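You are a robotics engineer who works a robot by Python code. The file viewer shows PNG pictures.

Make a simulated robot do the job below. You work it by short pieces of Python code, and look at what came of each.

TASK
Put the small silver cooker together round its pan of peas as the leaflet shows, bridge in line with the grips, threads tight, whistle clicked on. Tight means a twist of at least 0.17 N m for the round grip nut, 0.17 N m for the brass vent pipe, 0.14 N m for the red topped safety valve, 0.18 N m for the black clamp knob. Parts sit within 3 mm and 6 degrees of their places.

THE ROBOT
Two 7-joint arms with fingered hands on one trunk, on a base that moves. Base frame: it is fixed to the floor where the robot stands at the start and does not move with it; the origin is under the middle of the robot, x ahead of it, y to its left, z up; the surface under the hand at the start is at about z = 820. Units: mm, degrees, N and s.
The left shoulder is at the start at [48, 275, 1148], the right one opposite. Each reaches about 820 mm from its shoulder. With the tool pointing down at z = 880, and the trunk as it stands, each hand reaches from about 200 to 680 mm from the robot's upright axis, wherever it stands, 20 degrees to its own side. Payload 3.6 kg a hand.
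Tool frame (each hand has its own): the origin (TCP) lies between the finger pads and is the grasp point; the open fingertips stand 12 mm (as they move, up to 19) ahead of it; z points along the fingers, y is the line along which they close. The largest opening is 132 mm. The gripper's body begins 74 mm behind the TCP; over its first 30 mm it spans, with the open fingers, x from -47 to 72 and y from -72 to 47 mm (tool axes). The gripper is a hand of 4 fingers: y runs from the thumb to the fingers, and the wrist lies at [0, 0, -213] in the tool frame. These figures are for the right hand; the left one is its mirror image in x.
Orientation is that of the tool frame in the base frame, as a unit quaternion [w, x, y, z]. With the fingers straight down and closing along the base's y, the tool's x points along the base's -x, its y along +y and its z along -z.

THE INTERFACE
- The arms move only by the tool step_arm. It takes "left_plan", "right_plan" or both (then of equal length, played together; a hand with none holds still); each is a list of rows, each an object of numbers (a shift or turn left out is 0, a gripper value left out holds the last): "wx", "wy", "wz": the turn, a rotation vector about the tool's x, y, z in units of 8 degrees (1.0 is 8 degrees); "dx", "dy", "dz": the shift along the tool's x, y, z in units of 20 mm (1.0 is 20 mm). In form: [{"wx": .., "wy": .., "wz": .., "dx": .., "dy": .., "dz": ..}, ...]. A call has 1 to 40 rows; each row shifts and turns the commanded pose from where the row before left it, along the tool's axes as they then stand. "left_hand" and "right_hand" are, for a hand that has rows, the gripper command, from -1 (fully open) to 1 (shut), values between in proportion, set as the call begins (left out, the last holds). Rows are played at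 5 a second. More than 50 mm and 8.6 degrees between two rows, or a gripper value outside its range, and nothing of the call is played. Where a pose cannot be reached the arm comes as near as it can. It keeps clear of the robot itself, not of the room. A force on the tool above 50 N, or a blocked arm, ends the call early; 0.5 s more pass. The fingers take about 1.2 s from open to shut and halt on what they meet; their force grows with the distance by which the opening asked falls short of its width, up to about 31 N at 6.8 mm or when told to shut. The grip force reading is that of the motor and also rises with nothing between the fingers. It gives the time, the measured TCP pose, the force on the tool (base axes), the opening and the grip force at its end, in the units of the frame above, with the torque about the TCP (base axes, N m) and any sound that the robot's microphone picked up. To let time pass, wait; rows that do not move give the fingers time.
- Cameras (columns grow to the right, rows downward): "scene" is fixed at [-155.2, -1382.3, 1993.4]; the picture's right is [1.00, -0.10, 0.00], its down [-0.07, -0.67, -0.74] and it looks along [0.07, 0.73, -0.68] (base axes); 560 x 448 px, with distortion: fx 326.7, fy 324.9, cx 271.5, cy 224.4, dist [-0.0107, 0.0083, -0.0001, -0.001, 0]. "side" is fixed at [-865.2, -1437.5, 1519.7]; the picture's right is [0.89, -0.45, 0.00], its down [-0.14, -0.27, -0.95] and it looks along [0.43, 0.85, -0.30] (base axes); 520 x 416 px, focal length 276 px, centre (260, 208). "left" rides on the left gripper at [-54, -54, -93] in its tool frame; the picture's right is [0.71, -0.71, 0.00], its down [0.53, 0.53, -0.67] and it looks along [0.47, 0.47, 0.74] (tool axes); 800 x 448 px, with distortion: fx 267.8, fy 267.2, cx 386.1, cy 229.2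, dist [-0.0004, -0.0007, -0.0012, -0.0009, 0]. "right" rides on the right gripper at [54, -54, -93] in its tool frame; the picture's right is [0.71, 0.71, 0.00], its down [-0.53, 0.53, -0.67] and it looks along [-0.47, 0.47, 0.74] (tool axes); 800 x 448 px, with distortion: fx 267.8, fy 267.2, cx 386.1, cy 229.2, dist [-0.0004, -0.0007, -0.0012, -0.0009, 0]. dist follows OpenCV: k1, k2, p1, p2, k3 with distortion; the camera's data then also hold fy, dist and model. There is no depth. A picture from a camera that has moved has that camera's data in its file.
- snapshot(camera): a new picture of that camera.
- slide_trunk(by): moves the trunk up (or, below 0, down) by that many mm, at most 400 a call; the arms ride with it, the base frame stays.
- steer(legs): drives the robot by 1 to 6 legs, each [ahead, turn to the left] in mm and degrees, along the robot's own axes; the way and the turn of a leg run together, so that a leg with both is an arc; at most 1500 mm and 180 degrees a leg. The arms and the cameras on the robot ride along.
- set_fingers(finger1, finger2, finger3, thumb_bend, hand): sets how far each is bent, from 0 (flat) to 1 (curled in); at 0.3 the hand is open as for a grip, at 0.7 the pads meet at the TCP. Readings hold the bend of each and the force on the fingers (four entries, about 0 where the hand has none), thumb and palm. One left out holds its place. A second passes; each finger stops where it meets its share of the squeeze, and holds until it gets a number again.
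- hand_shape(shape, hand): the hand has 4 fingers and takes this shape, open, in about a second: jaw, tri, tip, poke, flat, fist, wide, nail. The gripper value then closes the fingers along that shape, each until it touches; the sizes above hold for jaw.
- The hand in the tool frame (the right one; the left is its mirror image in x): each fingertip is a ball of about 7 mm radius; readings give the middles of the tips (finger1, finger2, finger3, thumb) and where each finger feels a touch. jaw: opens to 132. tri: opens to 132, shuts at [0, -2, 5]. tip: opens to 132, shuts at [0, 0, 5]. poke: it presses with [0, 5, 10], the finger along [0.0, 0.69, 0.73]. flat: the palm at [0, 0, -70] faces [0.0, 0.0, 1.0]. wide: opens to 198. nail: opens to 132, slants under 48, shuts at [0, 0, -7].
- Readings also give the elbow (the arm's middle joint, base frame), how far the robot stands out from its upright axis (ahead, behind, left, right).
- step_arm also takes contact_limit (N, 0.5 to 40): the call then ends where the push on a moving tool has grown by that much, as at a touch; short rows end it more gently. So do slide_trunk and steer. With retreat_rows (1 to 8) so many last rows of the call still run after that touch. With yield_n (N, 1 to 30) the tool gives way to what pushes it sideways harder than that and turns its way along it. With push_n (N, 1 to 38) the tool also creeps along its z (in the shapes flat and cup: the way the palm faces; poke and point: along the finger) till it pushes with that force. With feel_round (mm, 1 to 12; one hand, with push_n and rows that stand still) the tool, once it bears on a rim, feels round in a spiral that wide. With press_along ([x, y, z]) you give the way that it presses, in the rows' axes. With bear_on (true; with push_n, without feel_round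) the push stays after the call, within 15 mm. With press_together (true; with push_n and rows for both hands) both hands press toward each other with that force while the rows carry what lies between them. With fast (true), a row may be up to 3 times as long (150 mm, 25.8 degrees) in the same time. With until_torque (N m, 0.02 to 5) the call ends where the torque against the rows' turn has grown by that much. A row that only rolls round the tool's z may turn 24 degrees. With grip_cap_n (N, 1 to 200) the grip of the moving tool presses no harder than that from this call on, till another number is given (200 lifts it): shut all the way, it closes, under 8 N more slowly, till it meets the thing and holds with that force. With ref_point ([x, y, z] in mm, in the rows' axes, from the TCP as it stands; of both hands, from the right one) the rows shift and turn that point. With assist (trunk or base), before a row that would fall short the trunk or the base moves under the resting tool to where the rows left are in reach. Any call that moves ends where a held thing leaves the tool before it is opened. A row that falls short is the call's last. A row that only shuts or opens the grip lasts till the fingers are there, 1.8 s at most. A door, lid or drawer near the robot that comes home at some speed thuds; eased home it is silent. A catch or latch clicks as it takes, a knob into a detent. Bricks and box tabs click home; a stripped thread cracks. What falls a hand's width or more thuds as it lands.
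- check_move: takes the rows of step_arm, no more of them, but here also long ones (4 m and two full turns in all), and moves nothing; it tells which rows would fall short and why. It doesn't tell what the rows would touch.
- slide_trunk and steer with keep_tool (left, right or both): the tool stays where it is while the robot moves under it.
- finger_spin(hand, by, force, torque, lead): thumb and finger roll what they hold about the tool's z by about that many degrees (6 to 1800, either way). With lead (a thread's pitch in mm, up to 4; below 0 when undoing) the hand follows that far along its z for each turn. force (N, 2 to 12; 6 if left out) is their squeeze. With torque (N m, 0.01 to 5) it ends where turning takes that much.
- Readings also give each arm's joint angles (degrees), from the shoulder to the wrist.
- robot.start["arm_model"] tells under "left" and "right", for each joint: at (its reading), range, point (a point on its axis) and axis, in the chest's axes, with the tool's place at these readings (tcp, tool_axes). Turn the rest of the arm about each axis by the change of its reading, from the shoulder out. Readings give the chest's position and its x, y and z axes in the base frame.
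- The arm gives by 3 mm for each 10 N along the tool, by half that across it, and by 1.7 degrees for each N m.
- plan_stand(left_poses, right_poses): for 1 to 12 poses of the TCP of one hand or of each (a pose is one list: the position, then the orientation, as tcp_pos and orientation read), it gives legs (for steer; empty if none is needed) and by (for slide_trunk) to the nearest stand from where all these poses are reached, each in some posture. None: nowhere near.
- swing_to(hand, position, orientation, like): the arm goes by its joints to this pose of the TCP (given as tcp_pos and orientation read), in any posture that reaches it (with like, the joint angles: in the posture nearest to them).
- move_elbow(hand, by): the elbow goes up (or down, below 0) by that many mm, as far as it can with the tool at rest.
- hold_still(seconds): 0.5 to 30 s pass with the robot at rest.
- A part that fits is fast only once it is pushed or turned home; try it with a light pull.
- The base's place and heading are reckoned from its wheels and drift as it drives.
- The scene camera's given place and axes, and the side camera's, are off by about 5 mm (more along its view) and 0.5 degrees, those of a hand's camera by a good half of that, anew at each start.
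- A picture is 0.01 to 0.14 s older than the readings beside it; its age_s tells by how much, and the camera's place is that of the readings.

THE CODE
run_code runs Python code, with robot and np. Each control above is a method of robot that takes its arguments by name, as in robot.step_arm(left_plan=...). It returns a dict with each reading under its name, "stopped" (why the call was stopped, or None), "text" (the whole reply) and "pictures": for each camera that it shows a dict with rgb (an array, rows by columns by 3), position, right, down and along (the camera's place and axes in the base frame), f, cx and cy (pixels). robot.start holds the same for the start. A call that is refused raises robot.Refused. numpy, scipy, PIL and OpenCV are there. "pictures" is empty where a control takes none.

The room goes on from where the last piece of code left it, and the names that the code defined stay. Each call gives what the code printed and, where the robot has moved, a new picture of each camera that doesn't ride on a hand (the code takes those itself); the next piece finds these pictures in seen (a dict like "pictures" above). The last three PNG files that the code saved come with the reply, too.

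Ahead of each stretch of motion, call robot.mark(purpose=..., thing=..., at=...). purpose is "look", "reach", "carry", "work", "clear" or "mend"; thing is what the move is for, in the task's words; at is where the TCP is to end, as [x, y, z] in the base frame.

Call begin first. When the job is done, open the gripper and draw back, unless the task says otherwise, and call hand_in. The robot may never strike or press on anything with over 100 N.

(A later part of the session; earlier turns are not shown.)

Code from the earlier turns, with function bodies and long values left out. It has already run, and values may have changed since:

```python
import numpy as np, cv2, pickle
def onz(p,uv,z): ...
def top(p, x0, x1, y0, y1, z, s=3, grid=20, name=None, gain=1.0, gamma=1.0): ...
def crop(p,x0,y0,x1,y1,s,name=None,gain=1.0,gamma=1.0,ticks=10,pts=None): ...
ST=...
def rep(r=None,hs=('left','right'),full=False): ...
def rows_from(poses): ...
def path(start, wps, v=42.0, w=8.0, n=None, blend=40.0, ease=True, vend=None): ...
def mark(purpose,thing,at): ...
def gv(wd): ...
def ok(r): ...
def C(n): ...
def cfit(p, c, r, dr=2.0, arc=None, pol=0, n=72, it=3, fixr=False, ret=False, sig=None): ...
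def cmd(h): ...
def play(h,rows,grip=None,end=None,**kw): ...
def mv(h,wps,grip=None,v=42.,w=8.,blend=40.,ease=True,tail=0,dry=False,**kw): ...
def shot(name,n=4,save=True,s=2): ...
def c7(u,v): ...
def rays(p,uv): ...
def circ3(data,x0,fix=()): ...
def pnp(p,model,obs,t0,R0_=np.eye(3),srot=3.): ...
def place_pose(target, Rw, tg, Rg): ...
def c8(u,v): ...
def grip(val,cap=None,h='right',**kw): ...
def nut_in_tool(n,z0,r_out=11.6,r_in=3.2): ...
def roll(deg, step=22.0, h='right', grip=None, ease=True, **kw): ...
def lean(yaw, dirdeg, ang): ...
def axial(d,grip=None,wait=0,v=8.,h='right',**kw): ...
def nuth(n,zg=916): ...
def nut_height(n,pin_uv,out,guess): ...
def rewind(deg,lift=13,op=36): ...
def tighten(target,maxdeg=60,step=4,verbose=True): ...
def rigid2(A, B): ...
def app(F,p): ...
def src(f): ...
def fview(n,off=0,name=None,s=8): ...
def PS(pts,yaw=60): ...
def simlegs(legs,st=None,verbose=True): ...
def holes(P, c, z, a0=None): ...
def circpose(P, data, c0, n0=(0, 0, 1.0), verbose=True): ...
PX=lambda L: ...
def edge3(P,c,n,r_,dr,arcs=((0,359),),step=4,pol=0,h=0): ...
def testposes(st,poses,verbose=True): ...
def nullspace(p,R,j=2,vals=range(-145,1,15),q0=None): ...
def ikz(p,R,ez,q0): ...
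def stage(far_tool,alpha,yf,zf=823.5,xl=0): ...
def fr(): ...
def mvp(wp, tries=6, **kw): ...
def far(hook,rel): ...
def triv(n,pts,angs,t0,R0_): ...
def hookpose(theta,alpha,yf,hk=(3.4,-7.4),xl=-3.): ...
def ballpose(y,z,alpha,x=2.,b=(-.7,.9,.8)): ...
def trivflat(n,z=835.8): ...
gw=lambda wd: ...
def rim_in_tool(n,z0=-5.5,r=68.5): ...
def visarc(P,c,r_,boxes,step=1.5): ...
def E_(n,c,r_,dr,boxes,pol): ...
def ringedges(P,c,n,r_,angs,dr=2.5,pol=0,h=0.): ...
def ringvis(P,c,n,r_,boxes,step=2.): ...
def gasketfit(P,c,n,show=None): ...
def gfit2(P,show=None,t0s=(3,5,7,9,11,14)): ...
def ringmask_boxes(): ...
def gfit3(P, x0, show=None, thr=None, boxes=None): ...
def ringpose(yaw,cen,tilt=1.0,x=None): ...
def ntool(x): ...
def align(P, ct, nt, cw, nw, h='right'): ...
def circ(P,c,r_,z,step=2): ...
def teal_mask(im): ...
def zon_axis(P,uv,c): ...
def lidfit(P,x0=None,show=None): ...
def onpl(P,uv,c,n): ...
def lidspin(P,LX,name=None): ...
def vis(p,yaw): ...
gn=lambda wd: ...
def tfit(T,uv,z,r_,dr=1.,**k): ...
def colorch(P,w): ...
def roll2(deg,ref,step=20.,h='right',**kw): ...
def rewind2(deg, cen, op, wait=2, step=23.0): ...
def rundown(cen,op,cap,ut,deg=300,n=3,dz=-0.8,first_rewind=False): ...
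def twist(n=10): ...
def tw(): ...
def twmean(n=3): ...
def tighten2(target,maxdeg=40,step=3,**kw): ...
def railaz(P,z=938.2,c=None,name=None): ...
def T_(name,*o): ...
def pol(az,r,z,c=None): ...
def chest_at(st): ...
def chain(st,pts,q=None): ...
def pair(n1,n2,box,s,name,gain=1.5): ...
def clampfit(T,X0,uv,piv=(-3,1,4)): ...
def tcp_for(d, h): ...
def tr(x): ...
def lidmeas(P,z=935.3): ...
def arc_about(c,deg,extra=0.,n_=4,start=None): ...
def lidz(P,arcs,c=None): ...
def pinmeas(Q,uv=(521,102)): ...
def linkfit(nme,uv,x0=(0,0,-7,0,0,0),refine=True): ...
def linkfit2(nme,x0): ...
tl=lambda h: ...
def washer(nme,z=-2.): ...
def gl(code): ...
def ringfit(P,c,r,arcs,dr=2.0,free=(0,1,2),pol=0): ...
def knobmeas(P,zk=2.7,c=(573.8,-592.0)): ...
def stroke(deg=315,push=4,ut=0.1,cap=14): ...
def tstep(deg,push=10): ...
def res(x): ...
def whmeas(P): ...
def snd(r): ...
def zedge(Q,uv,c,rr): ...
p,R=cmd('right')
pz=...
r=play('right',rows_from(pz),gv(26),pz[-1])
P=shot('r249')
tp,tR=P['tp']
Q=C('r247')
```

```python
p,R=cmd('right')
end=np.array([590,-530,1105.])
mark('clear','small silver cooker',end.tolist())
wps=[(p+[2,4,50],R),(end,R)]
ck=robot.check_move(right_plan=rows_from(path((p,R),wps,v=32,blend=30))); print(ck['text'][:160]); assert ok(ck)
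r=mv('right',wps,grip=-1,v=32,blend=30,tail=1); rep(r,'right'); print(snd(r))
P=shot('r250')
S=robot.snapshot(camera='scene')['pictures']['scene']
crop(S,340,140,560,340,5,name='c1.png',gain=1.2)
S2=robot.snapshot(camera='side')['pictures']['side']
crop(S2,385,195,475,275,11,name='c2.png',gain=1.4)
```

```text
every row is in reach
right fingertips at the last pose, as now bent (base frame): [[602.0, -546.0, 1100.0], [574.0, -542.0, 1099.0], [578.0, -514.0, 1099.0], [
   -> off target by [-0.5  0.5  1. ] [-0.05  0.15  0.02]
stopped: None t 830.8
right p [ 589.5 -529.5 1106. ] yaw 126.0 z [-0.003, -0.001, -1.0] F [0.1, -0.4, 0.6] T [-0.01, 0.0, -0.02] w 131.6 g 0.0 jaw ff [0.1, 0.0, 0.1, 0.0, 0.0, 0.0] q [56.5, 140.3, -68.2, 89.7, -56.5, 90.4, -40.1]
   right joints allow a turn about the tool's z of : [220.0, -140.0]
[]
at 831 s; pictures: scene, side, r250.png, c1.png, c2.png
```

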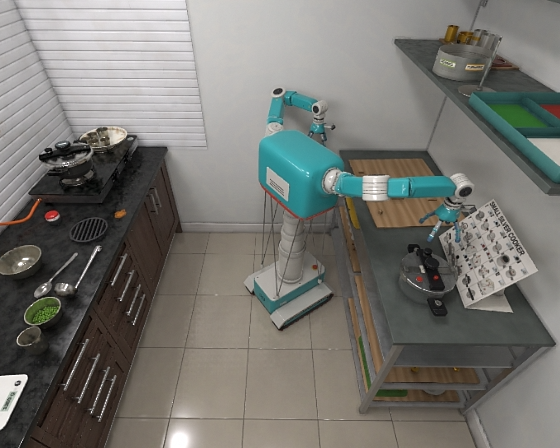

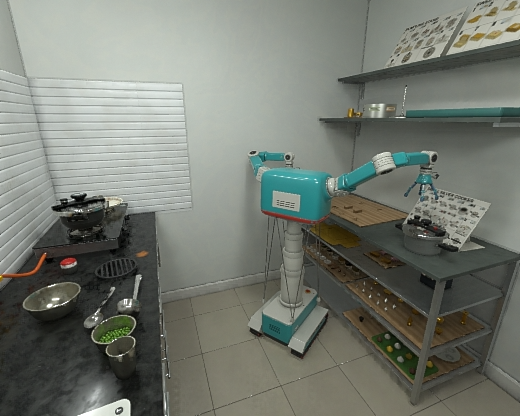

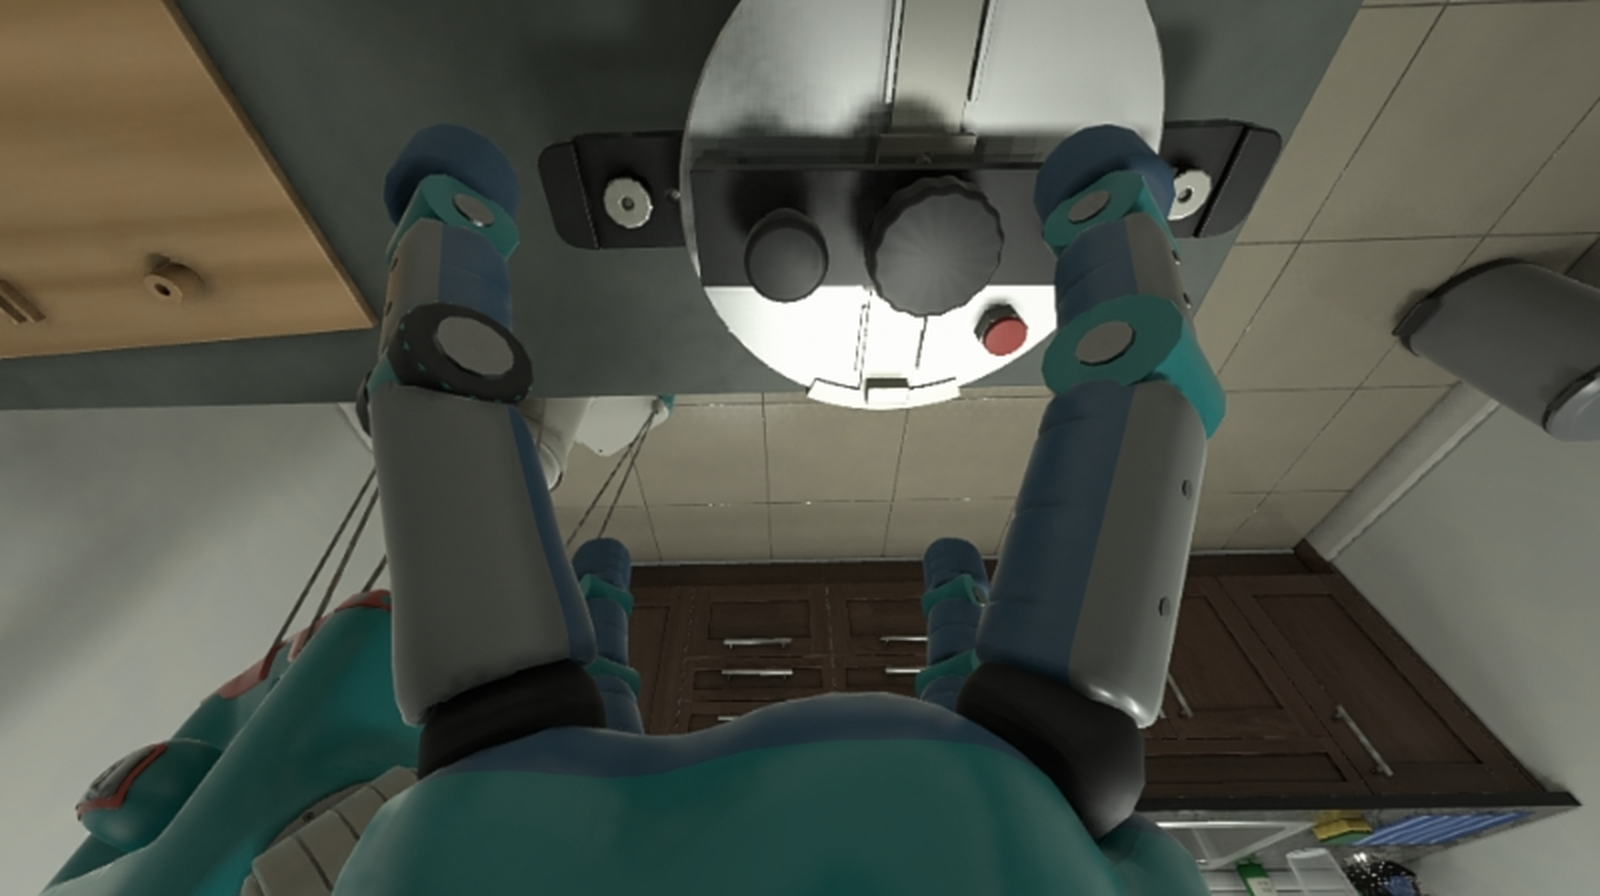

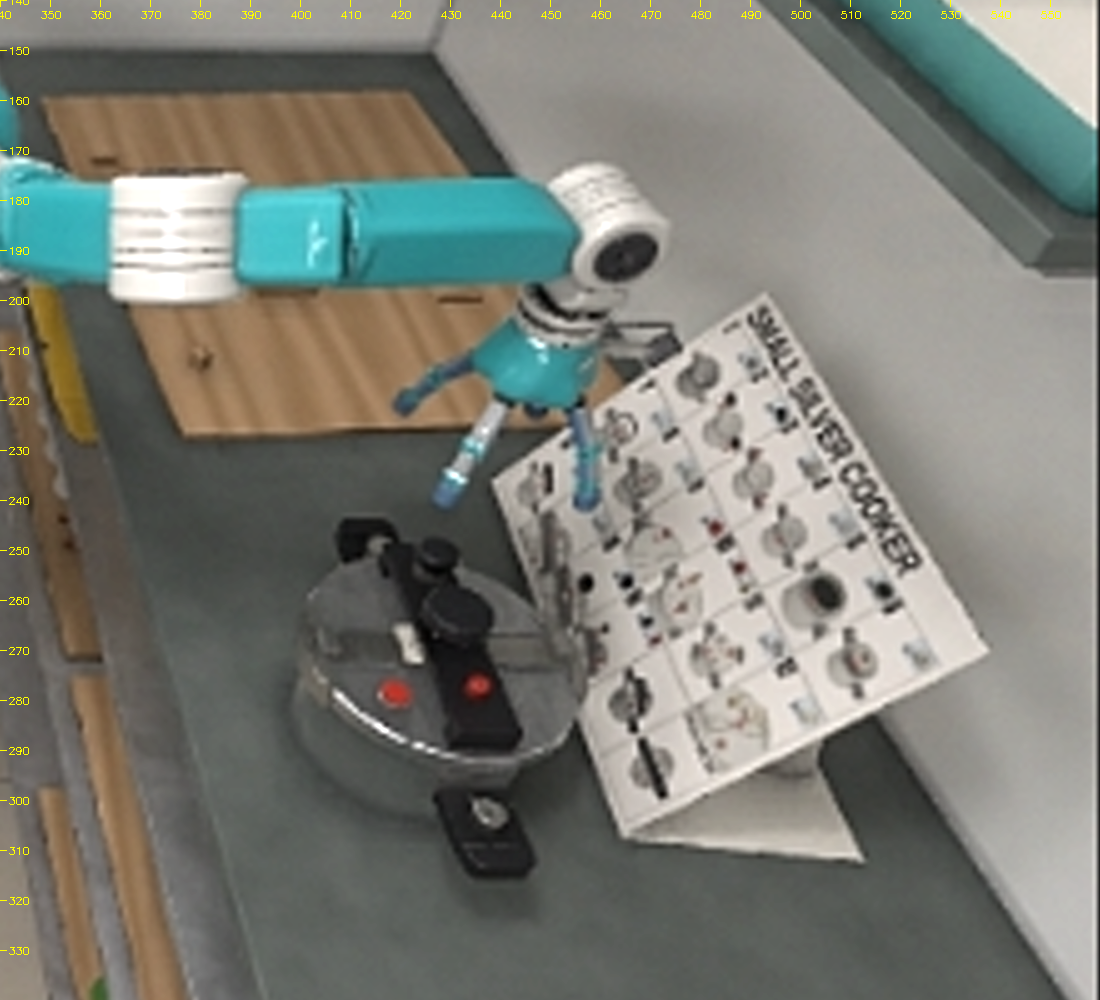

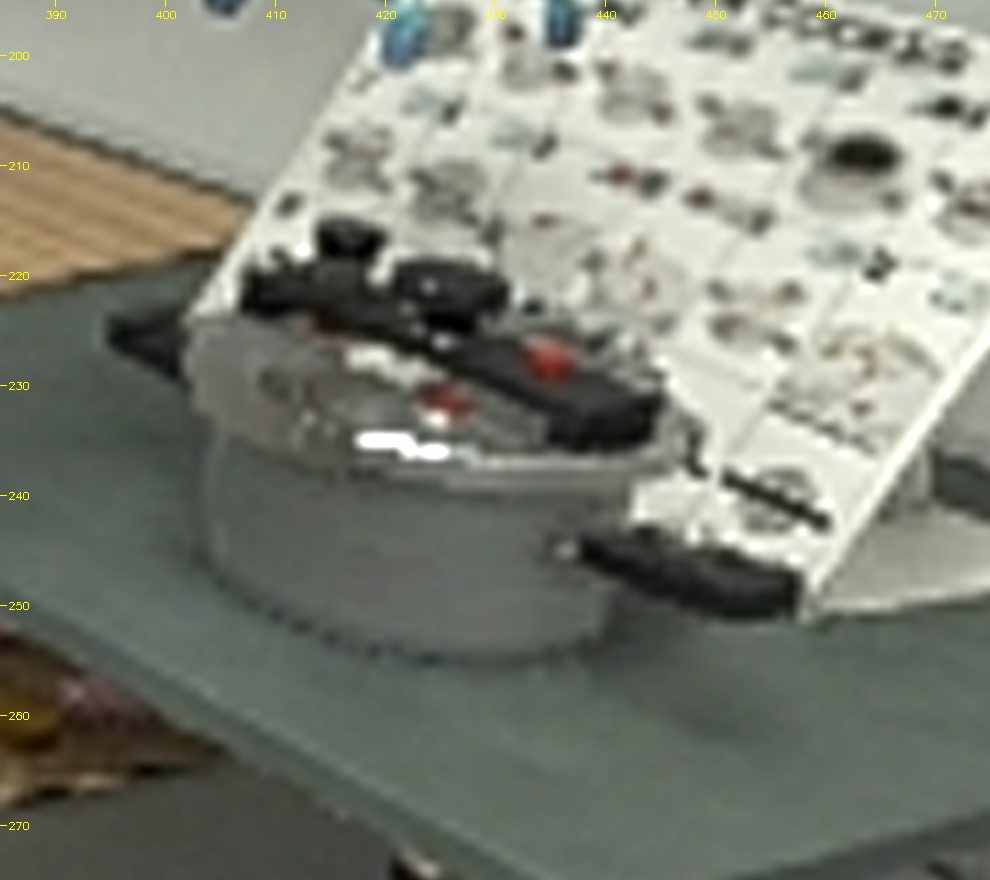

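```python
n1=cfit(P,np.array([594.8,-455.3,912.]),11.5,dr=3); n2=cfit(P,np.array([553.6,-732.4,912.]),11.5,dr=3,arc=(170,400),fixr=True)
l=cfit(P,np.array([574.3,-592.7,935.1]),107.15,dr=2.5,arc=np.r_[np.linspace(25,70,30),np.linspace(-75,-35,30),np.linspace(105,145,20),np.linspace(205,228,12)])
print(n1['c'],n2['c'],l['c'],l['r'])
mid=(n1['c']+n2['c'])/2; print('lid off pot centre',np.round((l['c']-mid)[:2],1),'grips az',np.degrees(np.arctan2(*(n1['c']-n2['c'])[:2][::-1])))
e1=onz(P,np.array([700,170])/2.,958); e2=onz(P,np.array([1030,169])/2.,958); e3=onz(P,np.array([710,286])/2.,958); e4=onz(P,np.array([1050,286])/2.,958)
print('bridge az',np.degrees(np.arctan2(*(e1-e2)[:2][::-1])),np.degrees(np.arctan2(*(e3-e4)[:2][::-1])))
print(ST['left_width'],ST['right_width'],ST['left_finger forces'],ST['right_finger forces'])
```

```text
[ 594.62 -454.65  912.  ] [ 554.   -731.62  912.  ] [ 575.16 -591.54  935.1 ] 107.22861789192018
lid off pot centre [0.9 1.6] grips az 81.65641943227325
bridge az 81.0814161008245 80.91227851299415
132.0 131.6 [0.1, 0.0, 0.0, 0.0, 0.1, 0.1] [0.1, 0.0, 0.1, 0.0, 0.0, 0.0]
at 831 s; pictures: none, as the robot has not moved
```

Request:
hand_in()

```text
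Handed in.
```

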